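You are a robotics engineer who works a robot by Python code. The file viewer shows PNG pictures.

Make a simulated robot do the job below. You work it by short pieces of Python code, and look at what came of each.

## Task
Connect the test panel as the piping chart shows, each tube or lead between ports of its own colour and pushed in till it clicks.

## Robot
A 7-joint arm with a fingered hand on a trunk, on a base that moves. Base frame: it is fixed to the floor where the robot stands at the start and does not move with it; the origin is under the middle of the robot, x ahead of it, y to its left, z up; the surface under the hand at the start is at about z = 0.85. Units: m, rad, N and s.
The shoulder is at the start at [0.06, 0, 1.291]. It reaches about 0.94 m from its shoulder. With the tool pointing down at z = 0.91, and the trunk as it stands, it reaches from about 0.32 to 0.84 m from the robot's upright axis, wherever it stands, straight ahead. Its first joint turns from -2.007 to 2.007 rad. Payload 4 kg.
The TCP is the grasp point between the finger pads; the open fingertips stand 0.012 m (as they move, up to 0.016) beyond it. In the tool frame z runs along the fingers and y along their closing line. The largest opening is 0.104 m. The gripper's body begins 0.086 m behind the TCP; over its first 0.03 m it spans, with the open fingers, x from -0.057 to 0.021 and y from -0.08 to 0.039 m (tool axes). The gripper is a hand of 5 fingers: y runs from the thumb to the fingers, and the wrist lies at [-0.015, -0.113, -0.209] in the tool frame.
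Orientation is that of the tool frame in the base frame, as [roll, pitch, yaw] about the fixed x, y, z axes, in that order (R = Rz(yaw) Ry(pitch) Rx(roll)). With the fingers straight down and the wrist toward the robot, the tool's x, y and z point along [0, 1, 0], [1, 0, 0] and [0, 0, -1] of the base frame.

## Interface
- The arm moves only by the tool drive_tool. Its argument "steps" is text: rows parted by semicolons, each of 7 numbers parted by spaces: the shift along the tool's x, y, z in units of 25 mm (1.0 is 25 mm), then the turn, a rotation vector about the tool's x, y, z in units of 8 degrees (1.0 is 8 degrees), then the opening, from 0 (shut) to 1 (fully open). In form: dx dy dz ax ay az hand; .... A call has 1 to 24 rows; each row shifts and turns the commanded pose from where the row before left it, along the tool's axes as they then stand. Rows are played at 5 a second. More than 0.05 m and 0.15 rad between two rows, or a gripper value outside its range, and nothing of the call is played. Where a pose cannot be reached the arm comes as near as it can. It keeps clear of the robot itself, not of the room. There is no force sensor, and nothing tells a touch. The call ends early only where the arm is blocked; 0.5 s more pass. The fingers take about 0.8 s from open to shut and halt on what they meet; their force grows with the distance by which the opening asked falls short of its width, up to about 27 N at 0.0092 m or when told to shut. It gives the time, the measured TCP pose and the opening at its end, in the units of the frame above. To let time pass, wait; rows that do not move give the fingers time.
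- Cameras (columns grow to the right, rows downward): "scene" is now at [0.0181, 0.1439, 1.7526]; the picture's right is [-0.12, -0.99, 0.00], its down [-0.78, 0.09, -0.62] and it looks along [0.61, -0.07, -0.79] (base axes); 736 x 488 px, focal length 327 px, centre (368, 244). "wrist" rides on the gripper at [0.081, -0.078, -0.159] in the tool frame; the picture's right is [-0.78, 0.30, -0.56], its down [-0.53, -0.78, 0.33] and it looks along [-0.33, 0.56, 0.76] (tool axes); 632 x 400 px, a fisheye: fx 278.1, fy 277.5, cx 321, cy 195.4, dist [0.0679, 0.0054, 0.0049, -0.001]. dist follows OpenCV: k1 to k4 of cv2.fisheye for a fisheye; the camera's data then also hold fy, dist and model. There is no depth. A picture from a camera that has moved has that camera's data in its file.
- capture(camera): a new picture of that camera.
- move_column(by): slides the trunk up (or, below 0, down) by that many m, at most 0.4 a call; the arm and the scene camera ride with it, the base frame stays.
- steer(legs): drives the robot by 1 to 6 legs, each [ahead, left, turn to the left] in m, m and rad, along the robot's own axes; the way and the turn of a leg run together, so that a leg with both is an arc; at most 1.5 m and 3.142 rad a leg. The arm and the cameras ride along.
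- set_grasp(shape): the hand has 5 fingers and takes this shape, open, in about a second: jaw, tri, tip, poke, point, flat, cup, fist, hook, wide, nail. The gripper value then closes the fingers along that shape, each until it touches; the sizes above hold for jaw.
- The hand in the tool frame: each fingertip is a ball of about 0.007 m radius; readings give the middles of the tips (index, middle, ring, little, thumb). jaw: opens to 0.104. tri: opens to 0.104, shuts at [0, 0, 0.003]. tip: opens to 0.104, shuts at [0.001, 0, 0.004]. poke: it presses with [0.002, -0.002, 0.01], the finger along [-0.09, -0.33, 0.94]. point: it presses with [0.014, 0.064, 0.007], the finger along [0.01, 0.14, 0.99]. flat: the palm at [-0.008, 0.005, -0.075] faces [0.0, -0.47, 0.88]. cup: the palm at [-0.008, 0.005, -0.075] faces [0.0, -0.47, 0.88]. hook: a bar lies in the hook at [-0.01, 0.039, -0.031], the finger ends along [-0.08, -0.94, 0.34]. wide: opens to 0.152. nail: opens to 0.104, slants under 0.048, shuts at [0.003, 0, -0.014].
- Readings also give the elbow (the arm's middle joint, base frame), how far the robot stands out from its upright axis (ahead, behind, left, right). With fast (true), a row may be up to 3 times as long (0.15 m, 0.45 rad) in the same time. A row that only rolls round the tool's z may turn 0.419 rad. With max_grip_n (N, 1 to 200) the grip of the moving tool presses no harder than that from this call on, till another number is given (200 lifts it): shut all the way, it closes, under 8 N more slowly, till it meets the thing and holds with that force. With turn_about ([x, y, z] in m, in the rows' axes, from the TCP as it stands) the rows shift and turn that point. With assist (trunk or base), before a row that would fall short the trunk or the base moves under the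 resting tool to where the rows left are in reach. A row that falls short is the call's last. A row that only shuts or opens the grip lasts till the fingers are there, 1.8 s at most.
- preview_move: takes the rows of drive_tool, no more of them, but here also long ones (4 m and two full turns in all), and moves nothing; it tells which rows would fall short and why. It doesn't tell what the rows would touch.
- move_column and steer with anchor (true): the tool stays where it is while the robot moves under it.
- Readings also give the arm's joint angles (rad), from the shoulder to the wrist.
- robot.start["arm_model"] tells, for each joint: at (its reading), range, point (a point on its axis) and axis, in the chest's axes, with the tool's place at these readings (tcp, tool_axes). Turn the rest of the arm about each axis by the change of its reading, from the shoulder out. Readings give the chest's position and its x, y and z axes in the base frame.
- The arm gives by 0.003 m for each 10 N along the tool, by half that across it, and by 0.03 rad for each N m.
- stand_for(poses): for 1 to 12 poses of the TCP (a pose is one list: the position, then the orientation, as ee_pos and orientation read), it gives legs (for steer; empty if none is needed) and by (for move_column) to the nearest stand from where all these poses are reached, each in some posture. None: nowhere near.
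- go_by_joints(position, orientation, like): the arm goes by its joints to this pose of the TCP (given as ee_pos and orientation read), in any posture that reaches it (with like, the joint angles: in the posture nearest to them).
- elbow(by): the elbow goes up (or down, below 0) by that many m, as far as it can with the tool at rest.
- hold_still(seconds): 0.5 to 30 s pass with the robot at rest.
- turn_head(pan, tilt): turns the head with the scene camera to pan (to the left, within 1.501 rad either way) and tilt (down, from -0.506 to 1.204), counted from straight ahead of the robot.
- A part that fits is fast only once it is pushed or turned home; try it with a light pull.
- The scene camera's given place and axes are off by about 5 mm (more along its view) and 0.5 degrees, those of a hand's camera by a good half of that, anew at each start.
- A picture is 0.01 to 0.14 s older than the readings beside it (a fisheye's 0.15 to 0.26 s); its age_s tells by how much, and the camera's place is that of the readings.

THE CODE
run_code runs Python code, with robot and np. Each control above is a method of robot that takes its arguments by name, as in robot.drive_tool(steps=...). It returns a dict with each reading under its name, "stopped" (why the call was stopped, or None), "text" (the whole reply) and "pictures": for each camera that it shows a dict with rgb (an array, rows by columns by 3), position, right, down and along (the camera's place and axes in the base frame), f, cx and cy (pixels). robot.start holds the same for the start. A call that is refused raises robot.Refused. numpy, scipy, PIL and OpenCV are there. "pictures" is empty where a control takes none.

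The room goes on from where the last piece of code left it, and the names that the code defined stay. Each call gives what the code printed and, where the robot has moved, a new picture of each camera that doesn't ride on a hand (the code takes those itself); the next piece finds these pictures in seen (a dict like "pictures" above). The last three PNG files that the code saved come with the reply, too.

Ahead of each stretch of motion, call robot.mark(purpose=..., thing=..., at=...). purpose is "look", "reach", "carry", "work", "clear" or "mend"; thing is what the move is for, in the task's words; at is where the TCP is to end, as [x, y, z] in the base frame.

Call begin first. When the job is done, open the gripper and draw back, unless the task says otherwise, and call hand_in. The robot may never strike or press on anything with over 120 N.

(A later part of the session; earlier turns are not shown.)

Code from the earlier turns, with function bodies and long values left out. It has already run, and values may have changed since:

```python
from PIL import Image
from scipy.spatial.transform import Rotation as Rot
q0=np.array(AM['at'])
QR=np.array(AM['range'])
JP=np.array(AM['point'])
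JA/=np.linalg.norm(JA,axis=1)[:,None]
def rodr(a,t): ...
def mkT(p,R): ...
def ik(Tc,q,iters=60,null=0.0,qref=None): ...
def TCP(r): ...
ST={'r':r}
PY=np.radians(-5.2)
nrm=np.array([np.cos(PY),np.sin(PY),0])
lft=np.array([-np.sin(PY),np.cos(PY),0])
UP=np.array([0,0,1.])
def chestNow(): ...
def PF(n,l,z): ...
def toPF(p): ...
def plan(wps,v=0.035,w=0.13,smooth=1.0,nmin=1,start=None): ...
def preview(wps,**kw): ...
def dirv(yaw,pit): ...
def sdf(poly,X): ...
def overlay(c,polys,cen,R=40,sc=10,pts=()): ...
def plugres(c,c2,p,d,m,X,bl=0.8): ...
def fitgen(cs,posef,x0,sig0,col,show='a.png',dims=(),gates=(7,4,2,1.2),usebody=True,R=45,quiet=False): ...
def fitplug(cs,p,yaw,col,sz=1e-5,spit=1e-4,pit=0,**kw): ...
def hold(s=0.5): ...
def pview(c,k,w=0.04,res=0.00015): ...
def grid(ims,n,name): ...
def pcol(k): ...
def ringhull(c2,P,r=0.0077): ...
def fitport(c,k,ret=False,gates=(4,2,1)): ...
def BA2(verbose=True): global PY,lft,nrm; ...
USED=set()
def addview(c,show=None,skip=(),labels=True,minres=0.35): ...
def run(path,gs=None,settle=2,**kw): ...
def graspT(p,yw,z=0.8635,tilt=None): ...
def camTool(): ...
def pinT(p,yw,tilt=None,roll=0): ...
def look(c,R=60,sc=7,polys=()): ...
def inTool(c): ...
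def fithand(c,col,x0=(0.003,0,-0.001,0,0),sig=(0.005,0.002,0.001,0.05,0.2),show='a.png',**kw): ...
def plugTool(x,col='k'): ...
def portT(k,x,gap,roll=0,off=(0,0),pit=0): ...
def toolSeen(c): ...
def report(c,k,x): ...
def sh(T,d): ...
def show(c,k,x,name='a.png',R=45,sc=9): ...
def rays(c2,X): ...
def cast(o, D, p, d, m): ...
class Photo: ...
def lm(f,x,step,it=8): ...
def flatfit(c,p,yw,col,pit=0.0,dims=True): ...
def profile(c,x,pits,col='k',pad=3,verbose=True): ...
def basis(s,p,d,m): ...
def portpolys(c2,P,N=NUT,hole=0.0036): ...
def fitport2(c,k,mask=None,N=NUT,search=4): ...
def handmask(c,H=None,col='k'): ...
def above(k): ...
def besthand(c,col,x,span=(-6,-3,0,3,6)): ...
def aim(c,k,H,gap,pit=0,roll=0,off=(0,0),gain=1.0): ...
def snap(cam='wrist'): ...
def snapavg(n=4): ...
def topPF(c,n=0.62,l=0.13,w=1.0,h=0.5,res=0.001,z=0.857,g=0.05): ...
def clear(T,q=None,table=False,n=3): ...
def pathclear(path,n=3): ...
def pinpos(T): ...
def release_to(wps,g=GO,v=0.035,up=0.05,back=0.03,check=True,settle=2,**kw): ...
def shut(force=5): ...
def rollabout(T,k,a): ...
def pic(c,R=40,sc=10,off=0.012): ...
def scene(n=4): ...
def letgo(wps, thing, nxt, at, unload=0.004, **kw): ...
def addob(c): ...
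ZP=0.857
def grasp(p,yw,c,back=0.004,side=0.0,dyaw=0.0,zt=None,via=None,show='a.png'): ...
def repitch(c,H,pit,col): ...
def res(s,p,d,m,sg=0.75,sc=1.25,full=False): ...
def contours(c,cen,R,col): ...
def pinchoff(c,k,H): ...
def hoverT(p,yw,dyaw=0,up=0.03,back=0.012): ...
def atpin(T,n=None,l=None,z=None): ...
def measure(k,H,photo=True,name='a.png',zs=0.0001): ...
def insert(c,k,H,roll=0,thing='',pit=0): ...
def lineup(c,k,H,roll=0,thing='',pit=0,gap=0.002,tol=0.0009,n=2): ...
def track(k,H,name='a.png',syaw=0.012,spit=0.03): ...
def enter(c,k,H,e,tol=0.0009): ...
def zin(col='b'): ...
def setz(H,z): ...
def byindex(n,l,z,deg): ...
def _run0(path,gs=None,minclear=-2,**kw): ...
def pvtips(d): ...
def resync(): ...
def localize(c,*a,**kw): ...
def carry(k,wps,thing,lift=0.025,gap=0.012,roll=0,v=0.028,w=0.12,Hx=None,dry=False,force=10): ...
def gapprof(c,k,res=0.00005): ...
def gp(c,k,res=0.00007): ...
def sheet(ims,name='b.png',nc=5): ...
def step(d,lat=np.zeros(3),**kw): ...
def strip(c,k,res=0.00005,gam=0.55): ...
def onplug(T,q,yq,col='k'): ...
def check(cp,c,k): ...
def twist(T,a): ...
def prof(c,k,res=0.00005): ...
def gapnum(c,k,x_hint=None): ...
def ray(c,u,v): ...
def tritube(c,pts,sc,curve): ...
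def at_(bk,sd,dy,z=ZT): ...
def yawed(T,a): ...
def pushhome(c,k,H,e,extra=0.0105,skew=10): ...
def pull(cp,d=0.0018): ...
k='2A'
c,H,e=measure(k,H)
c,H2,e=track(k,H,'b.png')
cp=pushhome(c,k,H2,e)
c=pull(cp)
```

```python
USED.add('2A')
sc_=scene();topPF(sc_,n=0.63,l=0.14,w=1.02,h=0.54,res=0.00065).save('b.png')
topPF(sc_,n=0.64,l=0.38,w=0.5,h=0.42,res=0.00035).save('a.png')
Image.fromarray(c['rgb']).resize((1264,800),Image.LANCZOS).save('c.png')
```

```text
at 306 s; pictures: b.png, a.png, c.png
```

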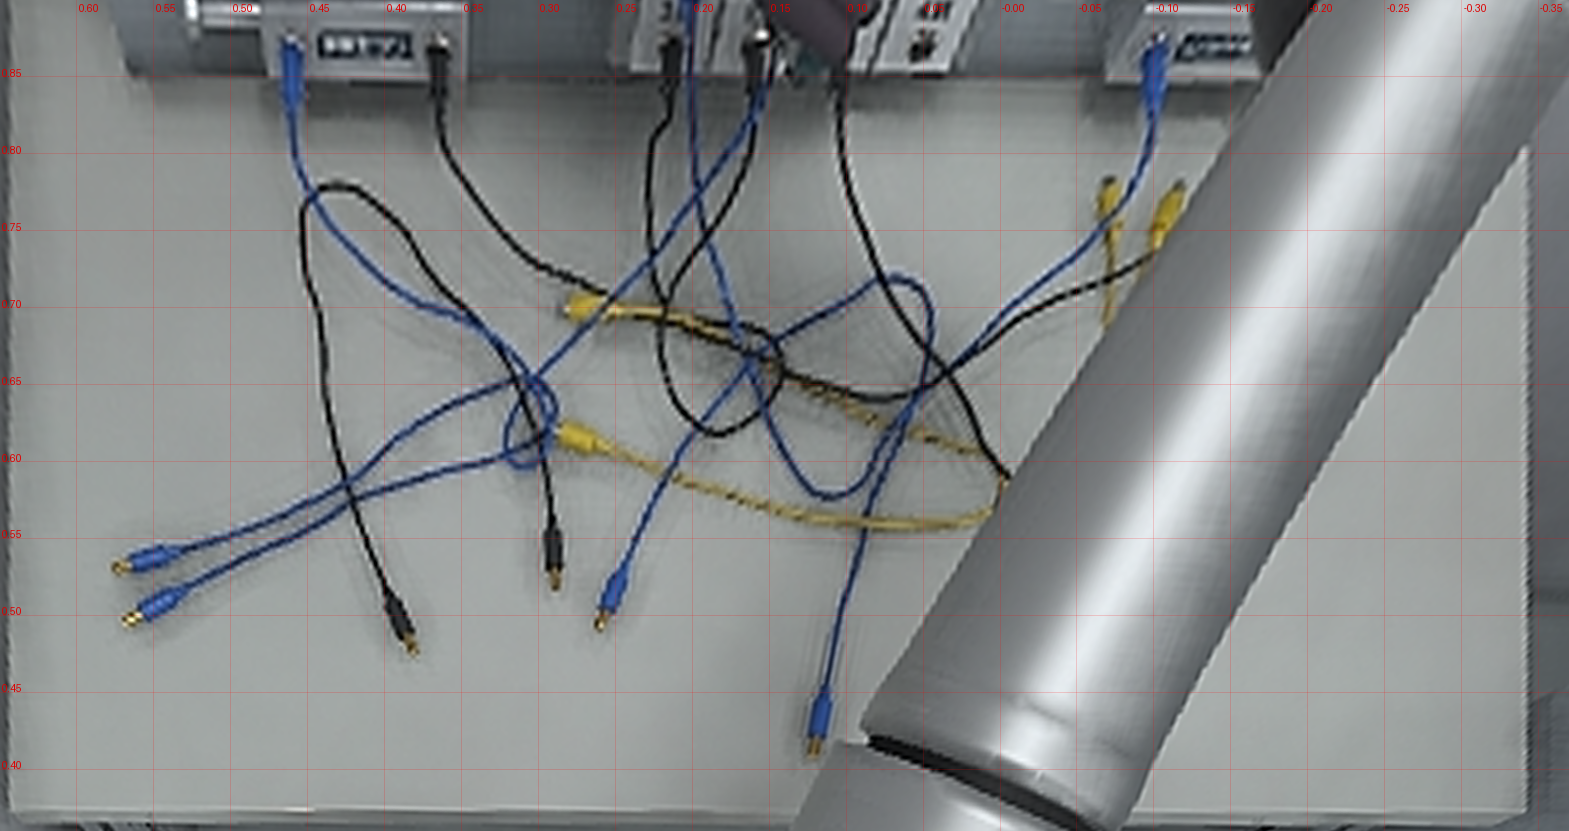

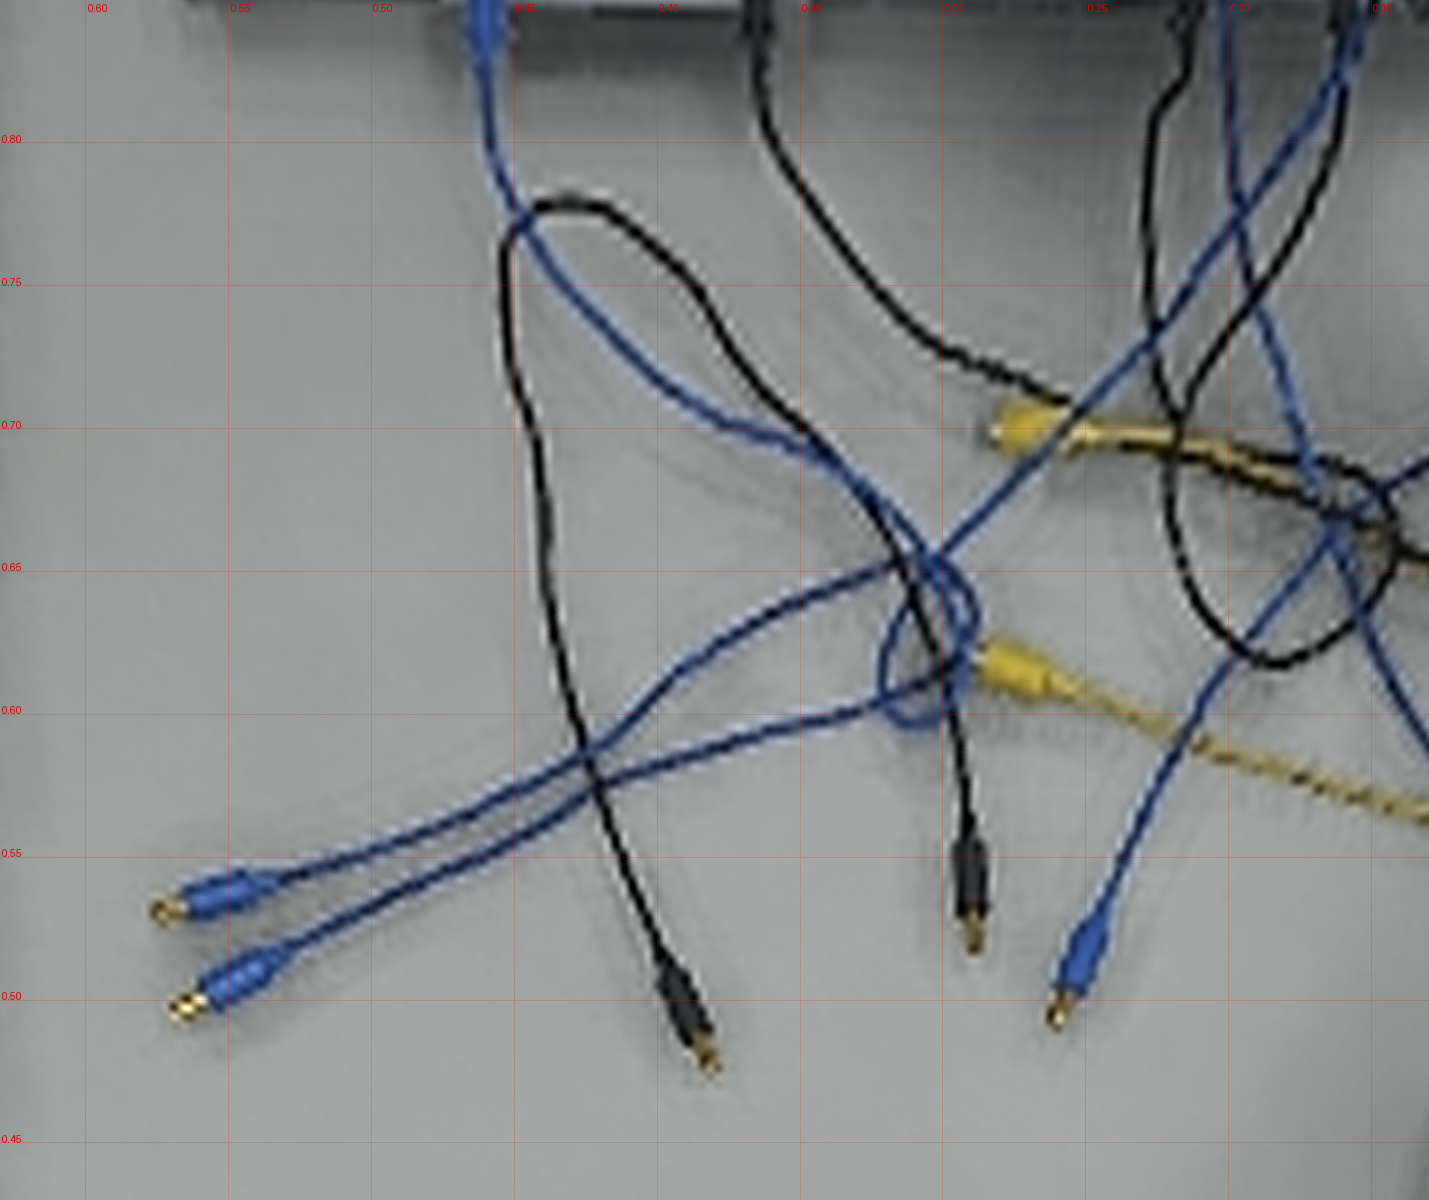

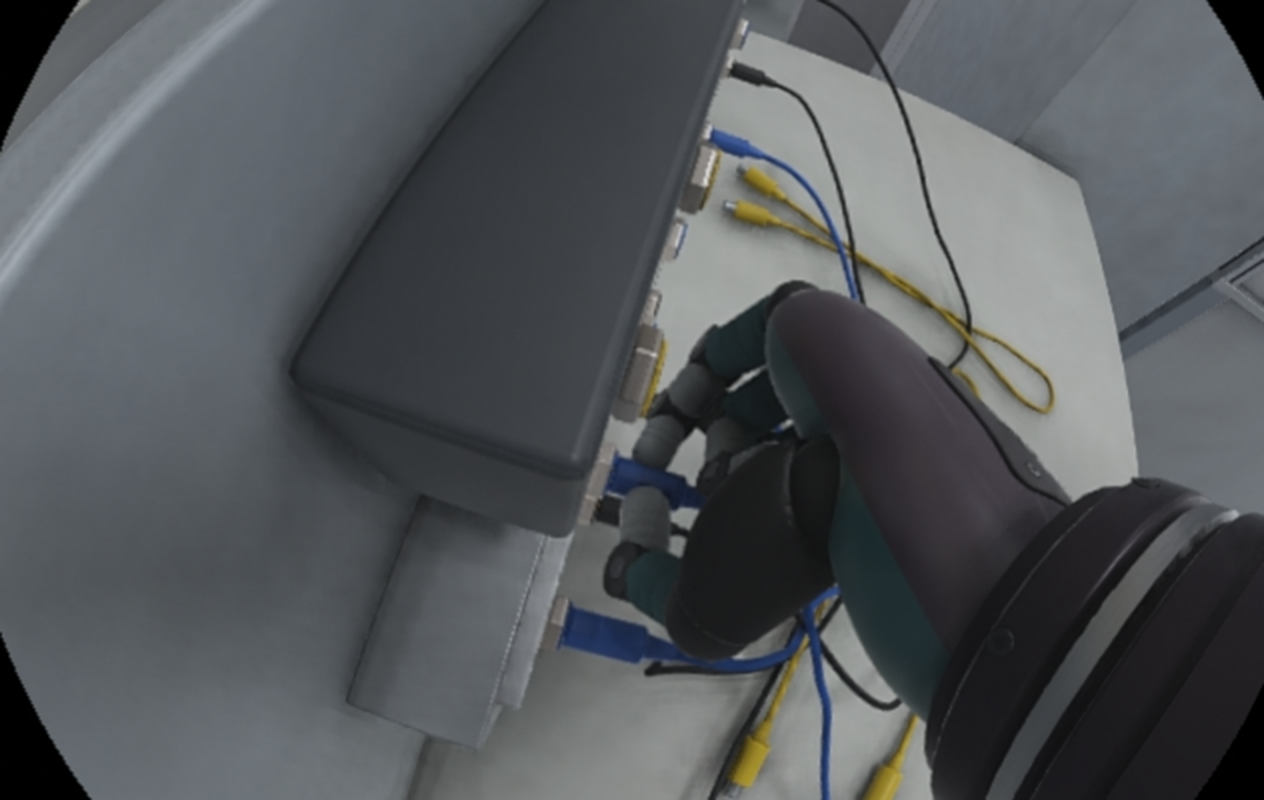

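```python
am=robot.start['arm_model']
TM0=mkT(np.array(am['tcp']),Rot.from_matrix(np.array(am['tool_axes']).T).as_matrix())
def fk(q,full=False):
    R=np.eye(3);p=np.zeros(3);pts=[];axs=[]
    for i in range(7):
        pts.append(R@JP[i]+p);axs.append(R@JA[i])
        Ri=rodr(JA[i],q[i]-q0[i]);p=p+R@(JP[i]-Ri@JP[i]);R=R@Ri
    T=np.eye(4);T[:3,:3]=R@TM0[:3,:3];T[:3,3]=R@TM0[:3,3]+p
    return (T,np.array(pts),np.array(axs)) if full else T
qn=np.array(ST['r']['joint angles']);C=chestNow();print(q0,qn,np.round((C@fk(qn))-TCP(ST['r']),4),ST['r']['trunk travel left (down, up)'])
def postures(T,C=None,n=40,seed=0):
    C=chestNow() if C is None else C;rng=np.random.default_rng(seed);out=[]
    for i in range(n):
        q,e=ik(np.linalg.inv(C)@T,rng.uniform(QR[:,0],QR[:,1])*0.8,iters=80,null=0.15)
        if e<1e-3 and not any(np.abs(q-o).max()<0.35 for o in out):out.append(q)
    for q in sorted(out,key=lambda q:-np.minimum(q-QR[:,0],QR[:,1]-q).min()):
        _,pts,_=fk(q,True);print('  ',np.round(q,2),'margin %.2f'%np.minimum(q-QR[:,0],QR[:,1]-q).min(),'elbow',np.round(toPF((C@np.r_[pts[3],1])[:3]),2),clear(T,q,n=1))
    return out
for nm,(a,b,y) in dict(A=(0.543,0.29,-177),B=(0.499,0.391,-152),b1a=(0.516,0.25,158),b1b=(0.432,0.117,170),L2a=(0.536,0.553,103),L2b=(0.506,0.547,117),y1a=(0.699,0.268,88),y1b=(0.616,0.274,70)).items():
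    print(nm);postures(hoverT(PF(a,b,ZP),PY+np.radians(y),0,0,0),n=25)
```

```text
[ 0.8247  0.0677  0.0168  1.9652  0.6863  0.7545 -1.2345] [ 0.511  1.185  0.916  1.34   1.511 -1.253 -0.445] [[ 0.0011  0.0019 -0.0017 -0.0002]
 [ 0.0024 -0.0005 -0.0001  0.0006]
 [-0.0013  0.0013 -0.0008 -0.0004]
 [ 0.      0.      0.      0.    ]] [-0.772, 0.218]
A
   [ 0.47  1.27  0.48  1.41  0.13  1.08 -1.63] margin 0.92 elbow [0.47 0.09 1.29] [(65, 'plug2A', 'w3')]
   [-0.11  1.24 -0.38  1.41 -2.17 -1.38  1.02] margin 0.63 elbow [0.49 0.28 1.3 ] [(65, 'plug2A', 'w3')]
   [ 0.67  1.42  0.82  1.41  2.85 -1.1   1.79] margin 0.01 elbow [0.45 0.02 1.24] [(65, 'plug2A', 'w3')]
B
   [ 0.19  1.3   0.55  1.39 -0.03  1.15 -1.62] margin 0.85 elbow [0.5  0.18 1.28] [(103, 'plugPRESb', 'w3')]
   [-0.4   1.24 -0.33  1.39 -2.29 -1.38  0.98] margin 0.57 elbow [0.46 0.37 1.3 ] [(103, 'plugPRESb', 'w3')]
   [ 0.32  1.4   0.78  1.39  2.85 -1.18  1.7 ] margin 0.01 elbow [0.5  0.13 1.25] [(103, 'plugPRESb', 'w3')]
b1a
   [ 0.75  1.21  0.5   1.68  0.28  0.79 -1.6 ] margin 0.97 elbow [0.42 0.01 1.32] [(157, 'plug2A', 'w3')]
   [ 0.1   1.15 -0.32  1.68 -2.   -1.2   1.  ] margin 0.81 elbow [0.48 0.21 1.33] [(157, 'plug2A', 'w3')]
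   [ 0.99  1.39  0.84  1.68  2.85 -0.8   1.96] margin 0.01 elbow [ 0.38 -0.06  1.25] [(157, 'plug2A', 'w3')]
b1b
   [ 0.92  1.15  0.34  1.69  0.12  1.03 -1.89] margin 0.96 elbow [ 0.38 -0.02  1.33] [(219, 'plugGRIPa', 'w3')]
   [ 0.24  1.21 -0.52  1.69 -2.21 -1.36  0.66] margin 0.65 elbow [0.49 0.17 1.31] [(219, 'plugGRIPa', 'w3')]
   [ 1.18  1.29  0.67  1.69  2.85 -1.05  1.57] margin 0.01 elbow [ 0.32 -0.08  1.29] [(219, 'plugGRIPa', 'w3')]
L2a
   [-0.1   1.14  0.46  1.95  0.01 -0.63  0.18] margin 0.70 elbow [0.48 0.27 1.34] [(79, 'wall', 'iDIP')]
   [ 0.42  1.65  1.07  1.95 -2.76  0.79  2.2 ] margin 0.10 elbow [0.49 0.1  1.16] [(79, 'wall', 'iDIP')]
   [-0.89  1.12 -0.41  1.95  2.76  0.78 -1.84] margin 0.10 elbow [0.34 0.48 1.34] [(79, 'wall', 'iDIP')]
   [-1.66  2.69 -1.74  1.95 -0.02 -1.32 -2.99] margin 0.01 elbow [0.14 0.36 0.88] [(79, 'wall', 'iDIP')]
L2b
   [ 0.05  1.18  0.54  1.97 -0.25 -0.5   0.09] margin 0.68 elbow [0.49 0.23 1.32] [(74, 'wall', 'iPIP')]
   [-0.62  1.06 -0.18  1.97  2.53  0.79 -2.11] margin 0.33 elbow [0.4  0.41 1.36] [(74, 'wall', 'iPIP')]
   [ 0.55  1.74  1.12  1.97 -2.62  0.63  1.77] margin 0.24 elbow [0.47 0.06 1.13] [(74, 'wall', 'iPIP')]
y1a
   [ 0.79  1.3   0.71  1.72 -0.25 -0.19 -0.14] margin 0.94 elbow [ 0.42 -0.    1.28] [(27, 'plug1B', 'iMCP')]
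   [ 0.69  1.23  0.57  1.72 -0.66 -0.24  0.38] margin 0.94 elbow [0.44 0.03 1.31] [(27, 'plug1B', 'iMCP')]
   [ 0.53  1.15  0.38  1.72 -0.89 -0.36  0.77] margin 0.94 elbow [0.45 0.08 1.33] [(27, 'plug1B', 'iMCP')]
   [ 0.09  1.11 -0.17  1.72  2.18  0.69 -1.89] margin 0.69 elbow [0.48 0.21 1.35] [(27, 'plug1B', 'iMCP')]
   [ 1.04  1.62  1.09  1.72 -2.24  0.36  1.46] margin 0.62 elbow [ 0.37 -0.07  1.17] [(27, 'plug1B', 'iMCP')]
y1b
   [ 0.32  1.06  0.2   2.08 -0.21 -0.75  0.53] margin 0.57 elbow [0.46 0.14 1.36] [(115, 'plug1B', 'iPIP')]
   [-0.39  1.17 -0.52  2.08  2.76  0.95 -1.78] margin 0.10 elbow [0.45 0.36 1.33] [(115, 'plug1B', 'iPIP')]
   [ 1.12  1.64  1.01  2.08 -2.85  0.8   2.24] margin 0.01 elbow [ 0.34 -0.09  1.17] [(115, 'plug1B', 'iPIP')]
at 306 s; pictures: none, as the robot has not moved
```

```python
def simpath(path,q=None,verbose=True,null=0.02):
    q=np.array(ST['r']['joint angles']) if q is None else q;Ci=np.linalg.inv(chestNow());out=[]
    for T in path:
        q2,e=ik(Ci@T,q,iters=40,null=null)
        if verbose:print(np.round(toPF(pinpos(T)),3),np.round(q2,2),'dq %.2f'%np.abs(q2-q).max(),'err %.4f'%e,clear(T,q2,n=1))
        q=q2;out.append(q)
    return out
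def W_(n,l,z,y,tilt=30,roll=0):return pinT(PF(n,l,z),PY+np.radians(y),np.radians(tilt),np.radians(roll))
p=PF(0.543,0.29,ZP);yw=PY+np.radians(183)
Th=hoverT(p,yw,np.radians(-3),0.035,0.012)
Tb=sh(ST['cmd'],-0.04*nrm+0.04*UP)
W=[W_(0.68,0.2,1.01,25),W_(0.62,0.25,0.99,90),W_(0.575,0.285,0.95,150),Th]
path=plan(W,start=Tb,w=0.14);qs=simpath([Tb]+path)
print(preview([Tb]+W).split('fingertips')[0])
```

```text
[0.757 0.169 1.012] [ 0.52  0.98  0.83  1.51  1.66 -1.18 -0.41] dq 0.20 err 0.0000 [(44, 'plug2A', 'iDIP')]
[0.748 0.173 1.012] [ 0.47  0.9   0.71  1.58  1.7  -1.06 -0.4 ] dq 0.12 err 0.0000 [(46, 'plug2A', 'iDIP')]
[0.73  0.18  1.012] [ 0.41  0.81  0.59  1.71  1.65 -0.92 -0.35] dq 0.15 err 0.0000 [(53, 'plug2A', 'iDIP')]
[0.71  0.188 1.011] [ 0.34  0.72  0.46  1.85  1.53 -0.77 -0.26] dq 0.14 err 0.0000 [(64, 'plug2A', 'iDIP')]
[0.692 0.196 1.01 ] [ 0.26  0.66  0.34  1.96  1.34 -0.66 -0.12] dq 0.18 err 0.0000 [(76, 'plug2A', 'iDIP')]
[0.678 0.202 1.009] [ 0.2   0.62  0.24  2.05  1.11 -0.56  0.04] dq 0.23 err 0.0000 [(85, 'plug2A', 'iDIP')]
[0.669 0.208 1.006] [ 0.19  0.6   0.18  2.09  0.84 -0.48  0.19] dq 0.27 err 0.0000 [(89, 'plug2A', 'iPIP')]
[0.662 0.214 1.004] [ 0.25  0.59  0.19  2.13  0.56 -0.44  0.32] dq 0.29 err 0.0000 [(88, 'plug2A', 'iPIP')]
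[0.655 0.22  1.002] [ 0.35  0.6   0.25  2.14  0.29 -0.42  0.42] dq 0.27 err 0.0000 [(89, 'plug2A', 'iPIP')]
[0.647 0.226 0.999] [ 0.47  0.62  0.34  2.15  0.04 -0.39  0.47] dq 0.24 err 0.0000 [(91, 'plug2A', 'iPIP')]
[0.64  0.232 0.997] [ 0.61  0.65  0.44  2.15 -0.18 -0.36  0.5 ] dq 0.22 err 0.0000 [(93, 'plug1A', 'iPIP')]
[0.633 0.238 0.994] [ 0.75  0.7   0.57  2.13 -0.38 -0.3   0.5 ] dq 0.20 err 0.0000 [(94, 'plug1A', 'iPIP')]
[0.626 0.245 0.992] [ 0.9   0.78  0.72  2.11 -0.54 -0.21  0.45] dq 0.16 err 0.0000 [(98, 'plug1A', 'iPIP')]
[0.619 0.25  0.989] [ 1.03  0.9   0.87  2.07 -0.64 -0.08  0.35] dq 0.15 err 0.0000 [(102, 'plug1A', 'iPIP')]
[0.613 0.255 0.984] [ 1.13  1.03  0.99  2.03 -0.66  0.07  0.17] dq 0.18 err 0.0000 [(108, 'plug1A', 'iPIP')]
[0.608 0.259 0.979] [ 1.17  1.13  1.06  1.98 -0.6   0.2  -0.05] dq 0.22 err 0.0000 [(115, 'plug1A', 'iPIP')]
[0.602 0.264 0.974] [ 1.17  1.19  1.09  1.93 -0.51  0.33 -0.27] dq 0.22 err 0.0000 [(119, 'plug1A', 'p2')]
[0.596 0.268 0.968] [ 1.14  1.22  1.08  1.87 -0.41  0.44 -0.47] dq 0.20 err 0.0000 [(115, 'plug1A', 'p2')]
[0.59  0.273 0.963] [ 1.09  1.22  1.06  1.82 -0.31  0.54 -0.64] dq 0.18 err 0.0000 [(113, 'plug1A', 'p2')]
[0.584 0.278 0.958] [ 1.03  1.22  1.02  1.76 -0.23  0.64 -0.8 ] dq 0.16 err 0.0000 [(113, 'plug1A', 'p2')]
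[0.578 0.282 0.952] [ 0.96  1.21  0.96  1.71 -0.16  0.74 -0.94] dq 0.14 err 0.0000 [(115, 'plug1A', 'p2')]
[0.573 0.285 0.942] [ 0.89  1.21  0.9   1.65 -0.11  0.83 -1.07] dq 0.13 err 0.0000 [(118, 'plug1A', 'p2')]
[0.569 0.287 0.928] [ 0.8   1.22  0.83  1.58 -0.07  0.92 -1.19] dq 0.12 err 0.0000 [(116, 'plug1A', 'p4')]
[0.565 0.289 0.912] [ 0.72  1.24  0.77  1.52 -0.05  1.   -1.3 ] dq 0.11 err 0.0000 [(103, 'plug2A', 'w3')]
[0.561 0.29  0.898] [ 0.64  1.26  0.7   1.46 -0.04  1.07 -1.4 ] dq 0.10 err 0.0000 [(85, 'plug2A', 'w3')]
[0.559 0.291 0.892] [ 0.59  1.26  0.66  1.43 -0.02  1.1  -1.46] dq 0.06 err 0.0000 [(76, 'plug2A', 'w3')]
every row is in reach
at 306 s; pictures: scene
```

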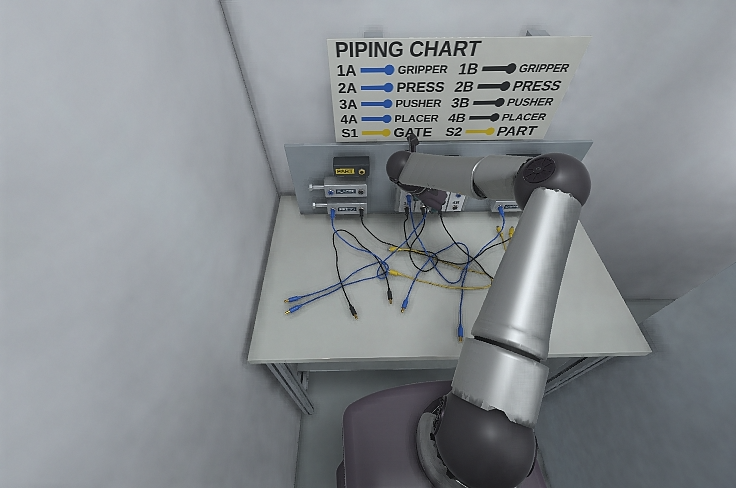

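```python
Th=hoverT(p,yw,np.radians(-3),0.055,0.004)
W=[W_(0.68,0.2,1.01,25),W_(0.61,0.25,0.99,90),W_(0.565,0.283,0.95,150),Th]
r=letgo(W,'blue plug in 2A','black plug for the PLACER tube',hoverT(p,yw,0,0,0)[:3,3],up=0.04,back=0.04,unload=0.002,w=0.14)
c=snapavg(3);p,yw,_=fitplug([c],p,yw,'k',gates=(10,6,3,2,1.2));print(toPF(p),np.degrees(yw-PY))
Image.fromarray(c['rgb']).resize((1580,1000),Image.LANCZOS).save('b.png')
```

```text
clear [(17, 'plug1A', 'tIP', 0), (18, 'valve', 'tIP', 0), (22, 'plug2A', 'tIP', 0)] 26
t 307.8 tcp [0.8107 0.1009 0.9598] err mm [-3.5  0.3  1. ] deg [-0.1   0.11 -0.07] open 0.022 q [ 0.51  1.19  0.92  1.33  1.51 -1.25 -0.45] stopped None
t 314.2 tcp [0.5674 0.2451 0.8988] err mm [-1.3  2.1  0.4] deg [ 0.22 -0.05  0.01] open 0.0234 q [ 0.7   1.29  0.84  1.49 -0.2   1.11 -1.31] stopped None
plug [0.564  0.2372 0.857 ] yaw 166.3 pitch 0.0 sd mm [0.17 0.11 0.01] deg [0.4 0. ] [(73, 59)]
[0.5416 0.2848 0.857 ] 171.19883428570986
at 314 s; pictures: scene, a.png, b.png
```

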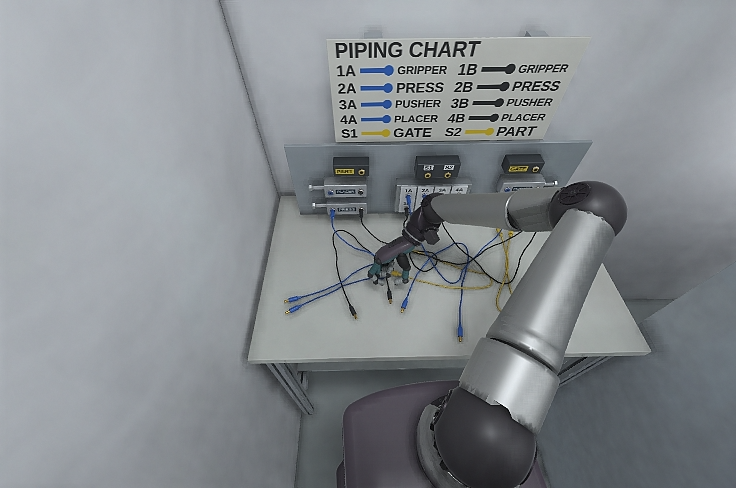

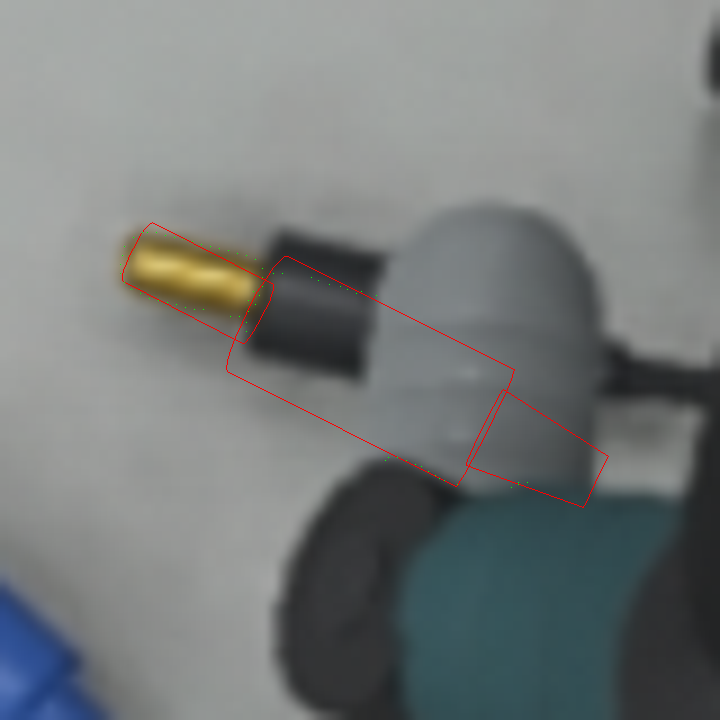

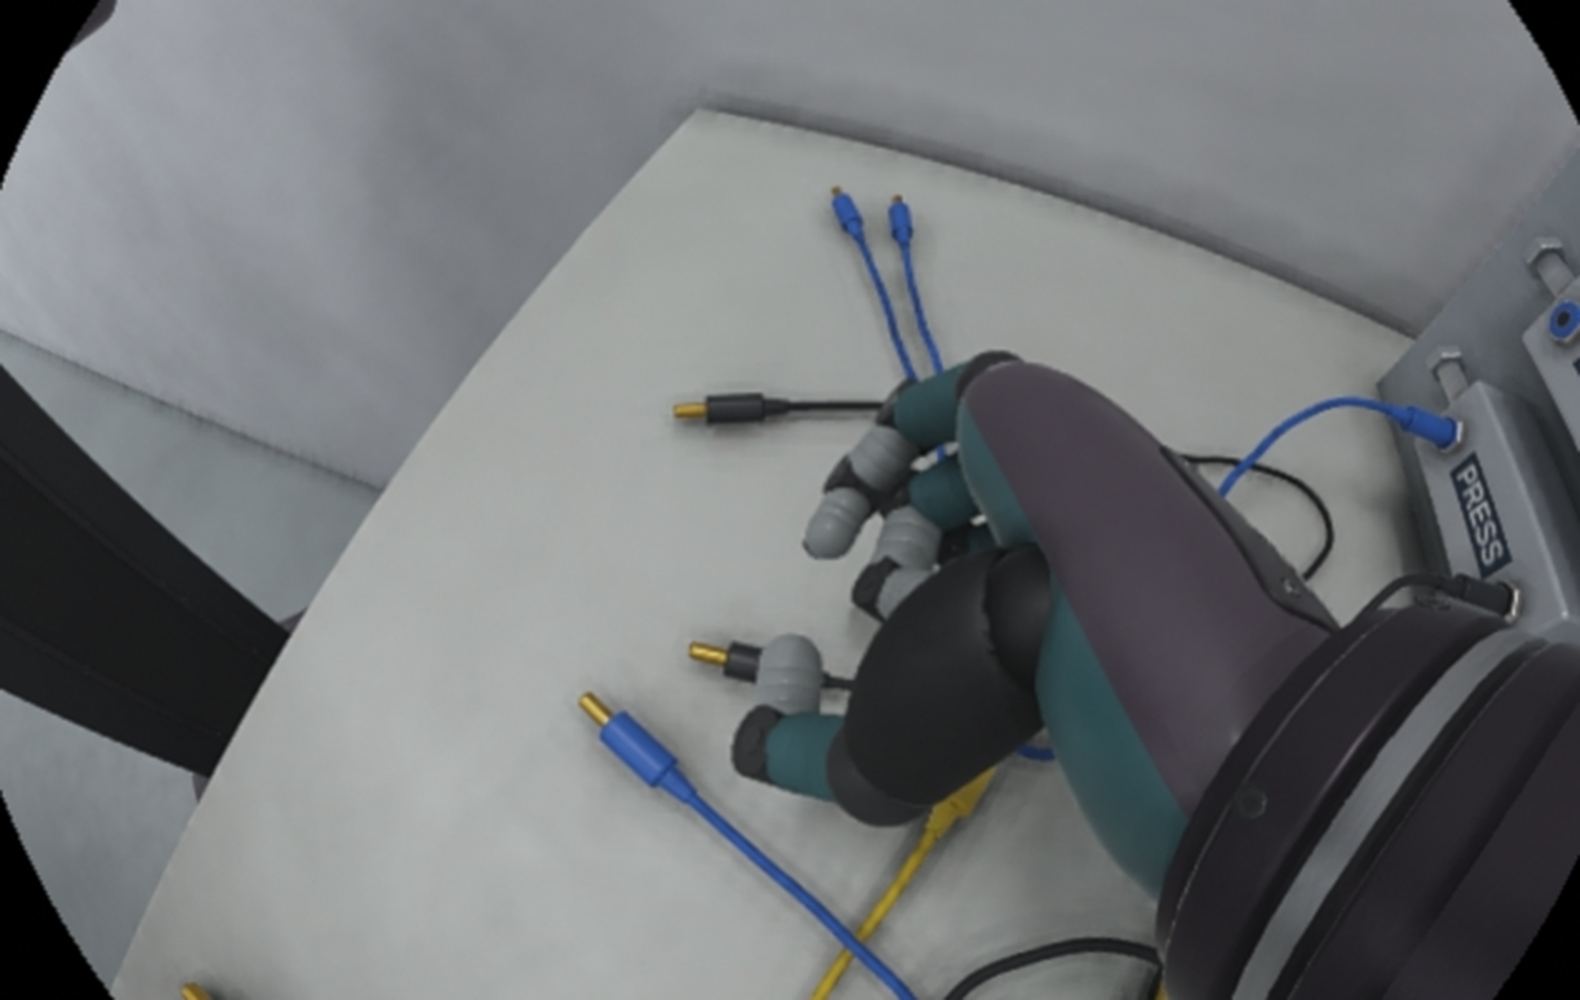

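```python
p=PF(0.541,0.29,ZP);yw=PY+np.radians(185)
p,yw,_=fitplug([c],p,yw,'k',gates=(5,3,2,1.2),usebody=0.005);print(toPF(p),np.degrees(yw-PY))
cA=c
for nm,(a,b,y,col) in dict(B=(0.499,0.391,-152,'k'),b1a=(0.516,0.25,158,'b')).items():
    q_,y_,_=fitplug([c],PF(a,b,ZP),PY+np.radians(y),col,gates=(8,5,3,2,1.2),show=None);print(nm,toPF(q_),np.degrees(y_-PY))
Tg=hoverT(p,yw,np.radians(-3),0,0);print(onplug(Tg,q_,y_,'b'),onplug(Tg,PF(0.616,0.274,ZP),PY+np.radians(70),'y'))
ims=[scene() for _ in range(6)];sc_=dict(ims[0]);sc_['rgb']=np.mean([i['rgb'] for i in ims],0).astype(np.uint8)
topPF(sc_,n=0.62,l=0.38,w=0.4,h=0.36,res=0.0003).save('b.png')
```

```text
plug [0.564 0.242 0.857] yaw 180.0 pitch 0.0 sd mm [0.13 0.23 0.01] deg [0.9 0. ] [(77, 57)]
[0.5411 0.2896 0.857 ] 184.88403354343643
plug [0.5274 0.3453 0.857 ] yaw -160.9 pitch -0.0 sd mm [0.14 0.12 0.01] deg [0.5 0. ] [(66, 154)]
B [0.4958 0.3893 0.857 ] -155.94176880791338
plug [0.5334 0.2054 0.857 ] yaw 152.8 pitch 0.0 sd mm [0.12 0.08 0.01] deg [0.3 0. ] [(62, 144)]
b1a [0.5138 0.2505 0.857 ] 157.70587664719187
(10.8, 'tIP') (19.1, 'p2')
at 314 s; pictures: a.png, b.png
```

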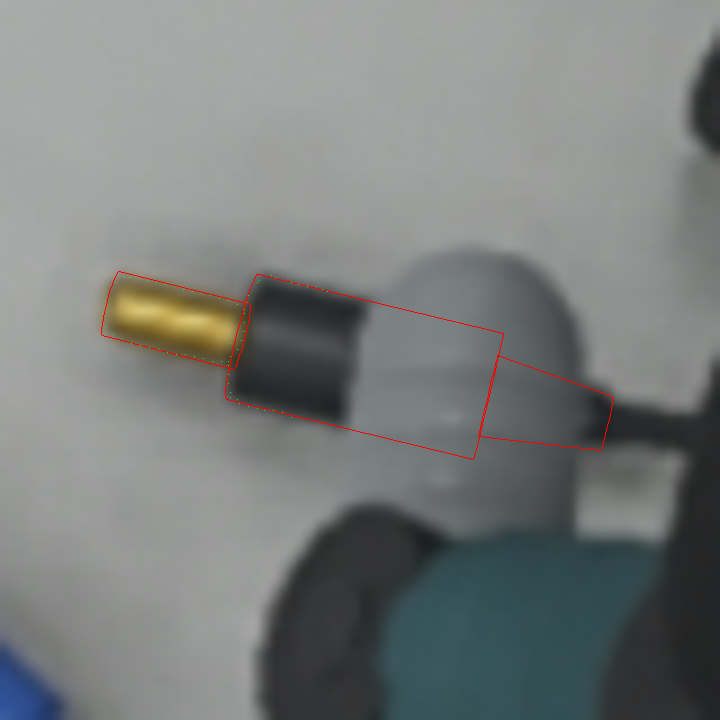

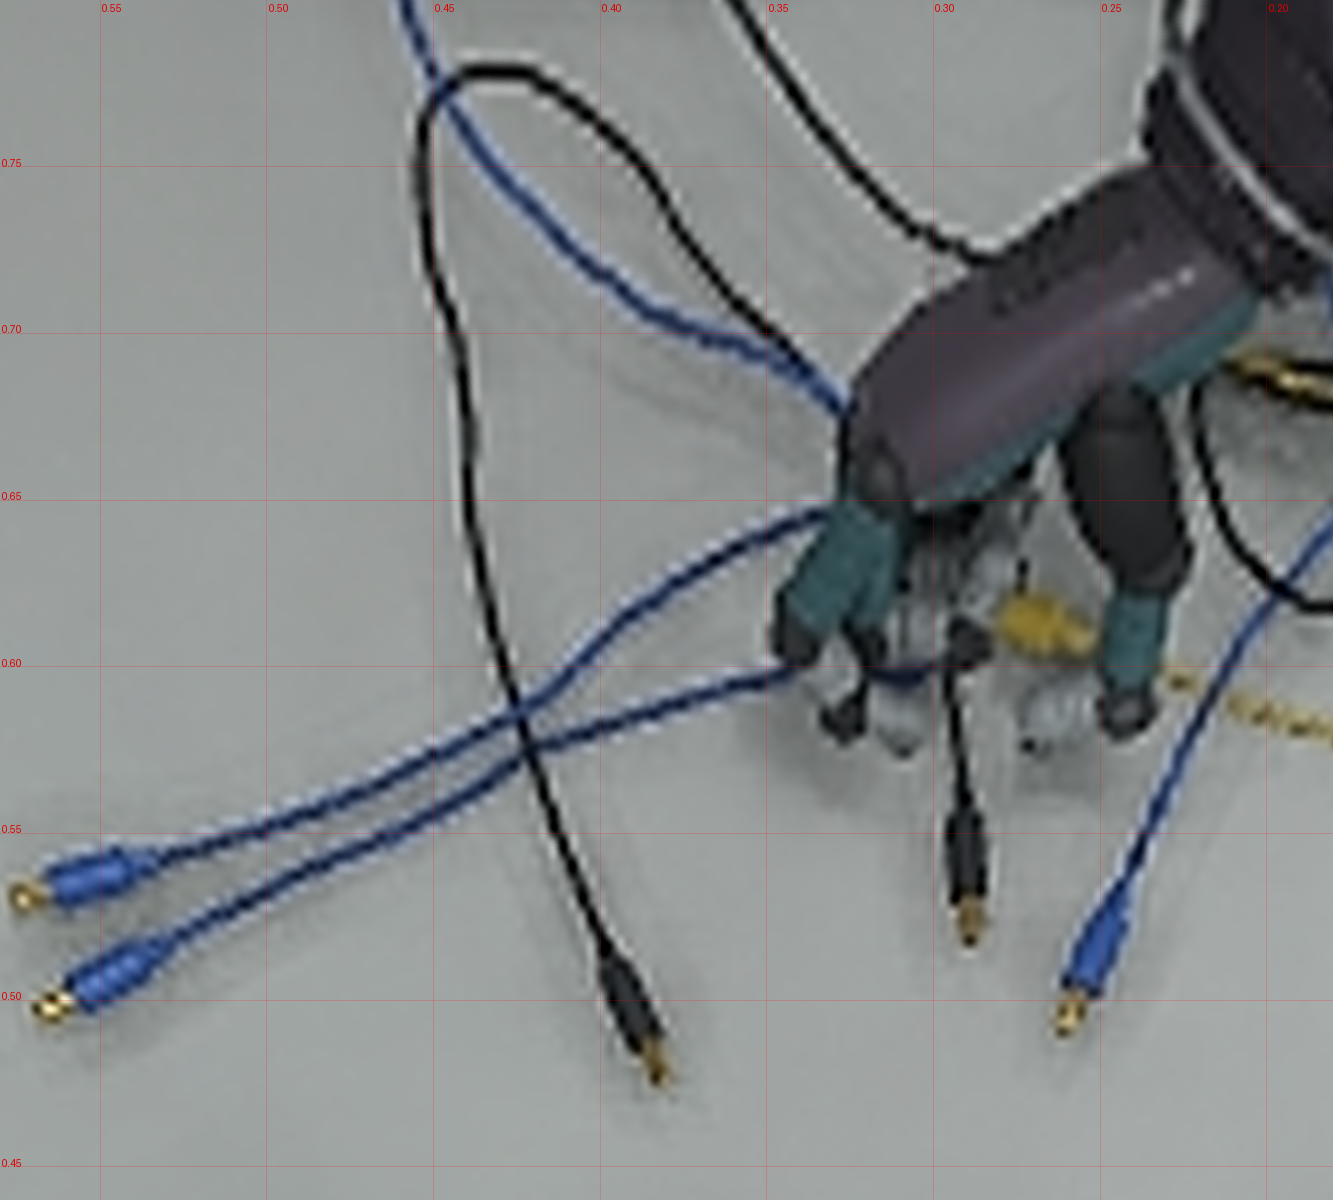

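```python
Tg,c1=grasp(p,yw,c,dyaw=np.radians(-3),side=0.001,show='b.png')
Image.fromarray(c1['rgb']).resize((1264,800),Image.LANCZOS).save('a.png')
```

```text
clear [(70, 'plug2A', 'w3', 6), (76, 'plug1A', 'w3', 6), (96, 'plug2B', 'w3', 6)]
t 316.4 tcp [0.5605 0.2436 0.8457] err mm [-1.3  1.9  2.3] deg [0.09 0.19 0.1 ] open 0.0235 q [ 0.67  1.4   0.79  1.43 -0.25  1.08 -1.37] stopped None
pinch z 0.8588 [0.0031, 0.0204, -0.0128] [0.0014, -0.02, -0.0147]
at 316 s; pictures: scene, b.png, a.png
```

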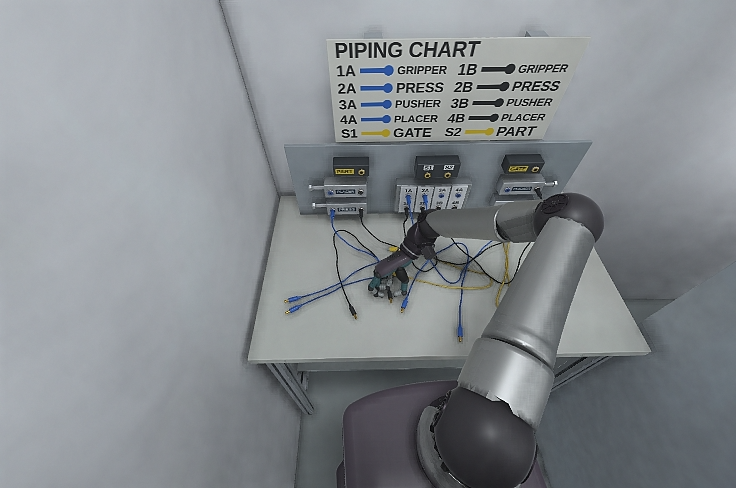

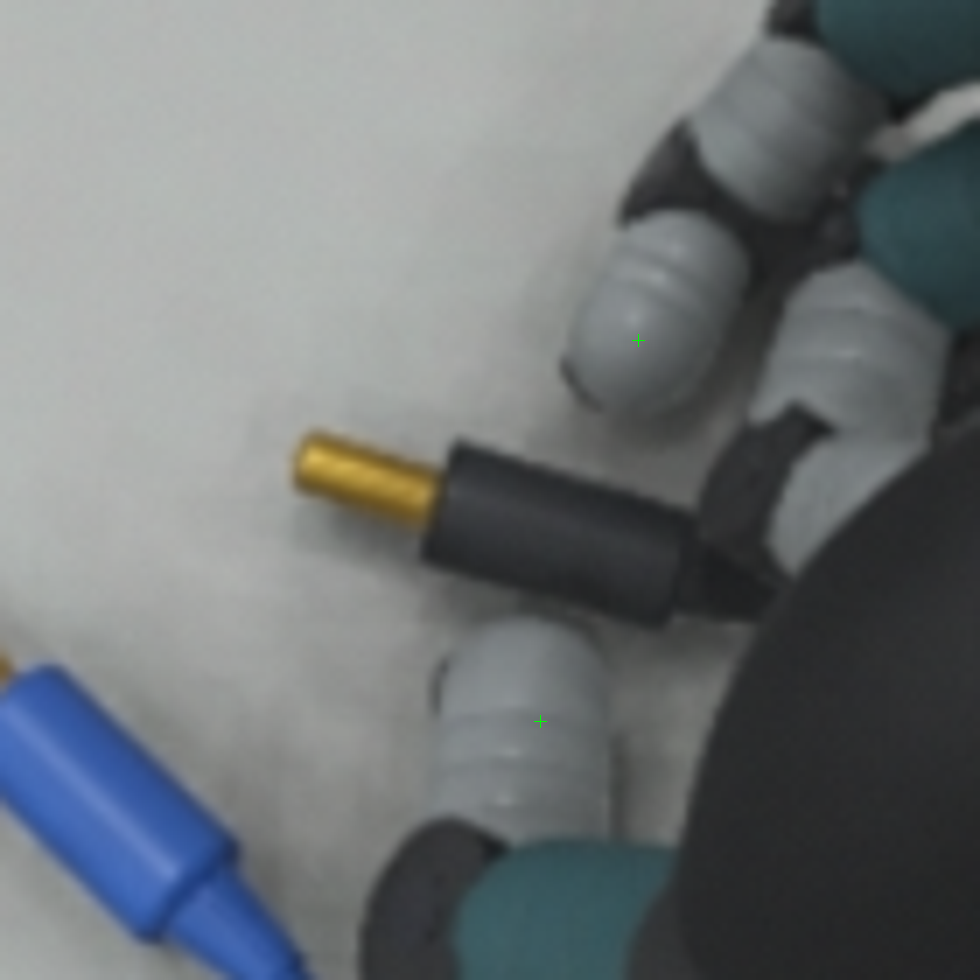

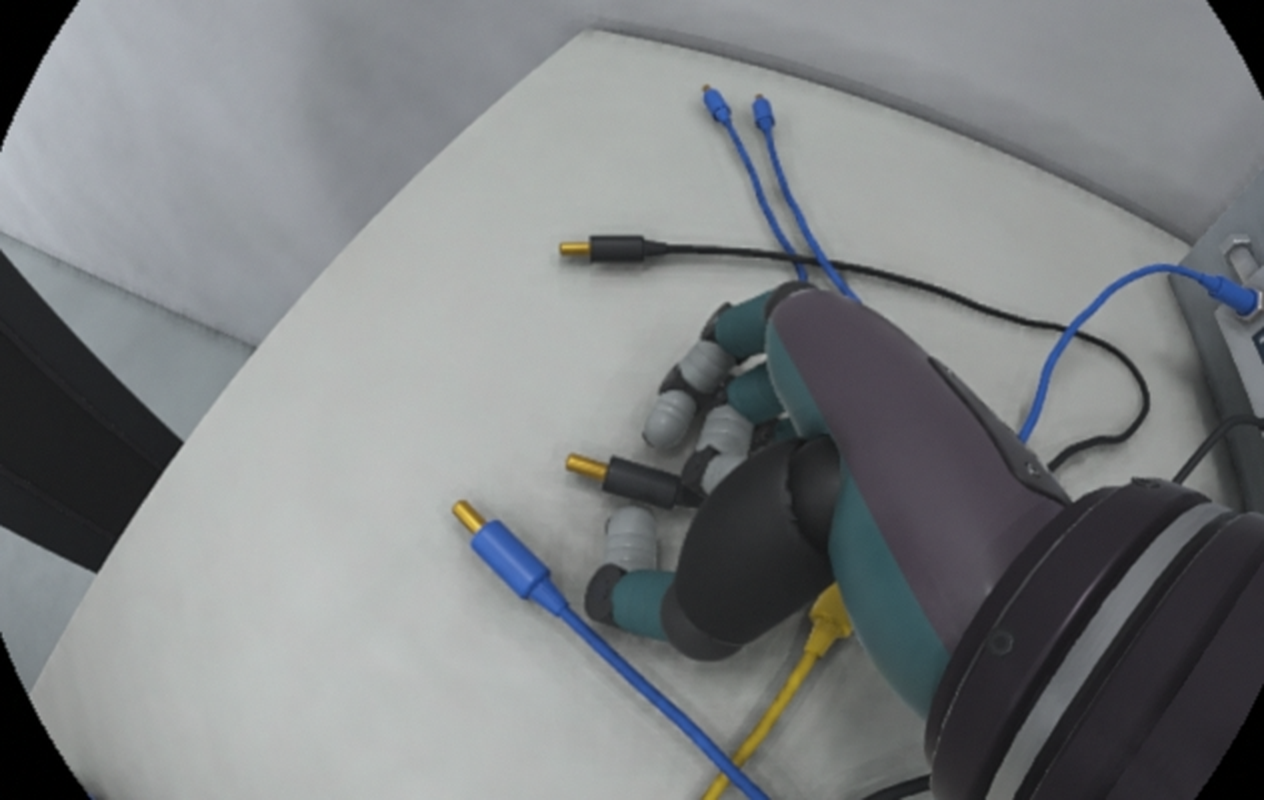

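```python
c1=snapavg(3)
for nm,(a,b,y,col,ub) in dict(A=(0.541,0.2896,185,'k',0.005),B=(0.496,0.389,-156,'k',True),b1a=(0.514,0.2505,158,'b',True)).items():
    q_,y_,pt_=fitplug([cA,c1],PF(a,b,ZP),PY+np.radians(y),col,sz=0.005,spit=0.1,gates=(4,3,2,1.2),show='a.png' if nm=='A' else None,usebody=ub);print(nm,toPF(q_),np.degrees(y_-PY))
print(toolSeen(c1)[:3,3]-TCP(c1['r'])[:3,3])
```

```text
plug [0.564  0.2448 0.8476] yaw 180.8 pitch 5.0 sd mm [0.14 0.46 1.03] deg [1.1 2.3] [(70, 52), (97, 83)]
A [0.5409 0.2924 0.8476] 185.77552940891457
plug [0.5269 0.3484 0.853 ] yaw -164.0 pitch -2.8 sd mm [0.21 0.44 0.47] deg [1.5 1.5] [(64, 155), (77, 171)]
B [0.495  0.3924 0.853 ] -159.05172041547792
plug [0.5331 0.2056 0.8536] yaw 152.9 pitch 1.3 sd mm [0.21 0.2  0.74] deg [0.3 1.3] [(52, 145), (77, 169)]
b1a [0.5135 0.2507 0.8536] 157.8277192704062
[ 0.0028 -0.0011 -0.0012]
at 316 s; pictures: a.png
```

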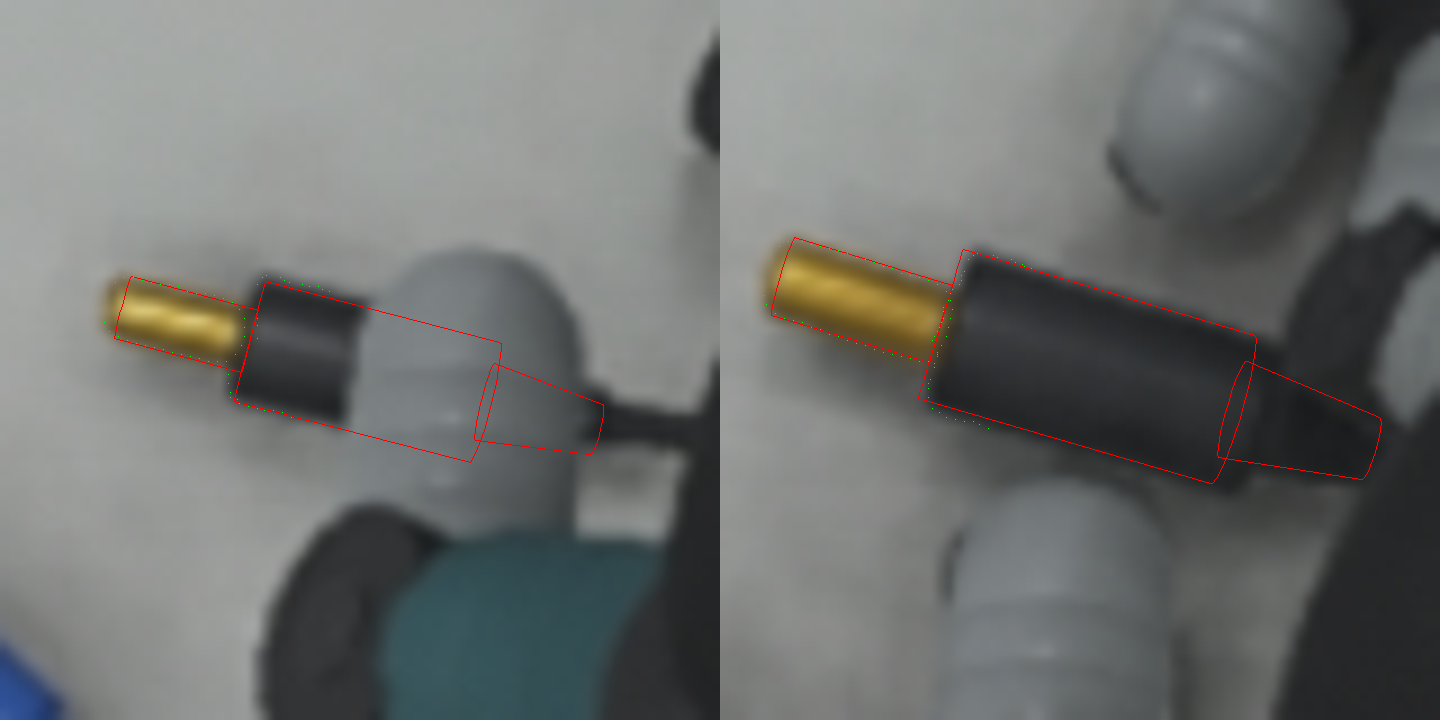

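```python
x=fithand(c1,'k',x0=(0.004,0.001,-0.002,0.1,0),sig=(0.005,0.003,0.003,0.2,0.1),gates=(6,3,2,1.2),show=None)
run([sh(ST['cmd'],-0.002*UP)],settle=1);c2=snapavg(3);print('pinch z %.4f'%pinpos(TCP(ST['r']))[2],ST['r']['fingertips'])
x=fithand(c2,'k',x0=(0.004,0.001,-0.002,0.1,0),sig=(0.005,0.003,0.003,0.2,0.1),gates=(6,3,2,1.2))
```

```text
in hand mm [ 3.   1.3 -1.4] yaw,pitch [ 0.3 -1.8] sd [0.2 0.4 0.8] [0.9 1.9] tip [26.9  1.5 -2.1] [(101, 241)] tips [[1.6, -20.9, -0.5], [-0.9, 19.5, 0.3]]
t 317.1 tcp [0.5618 0.2429 0.8437] err mm [-0.   1.2  2.3] deg [ 0.28 -0.05 -0.01] open 0.025 q [ 0.67  1.4   0.79  1.43 -0.25  1.08 -1.37] stopped None
pinch z 0.8568 [[0.0034, 0.0189, -0.0139], [-0.0085, -0.0037, -0.0474], [-0.0248, -0.0076, -0.0538], [-0.036, -0.0079, -0.0618], [0.0029, -0.0198, -0.0153]]
in hand mm [3.3 2.1 0.3] yaw,pitch [2.8 3.3] sd [0.2 0.4 0.9] [0.9 2. ] tip [27.1  3.2  1.7] [(104, 232)] tips [[1.3, -19.4, 0.6], [0.1, 19.3, 1.6]]
at 317 s; pictures: scene, a.png
```

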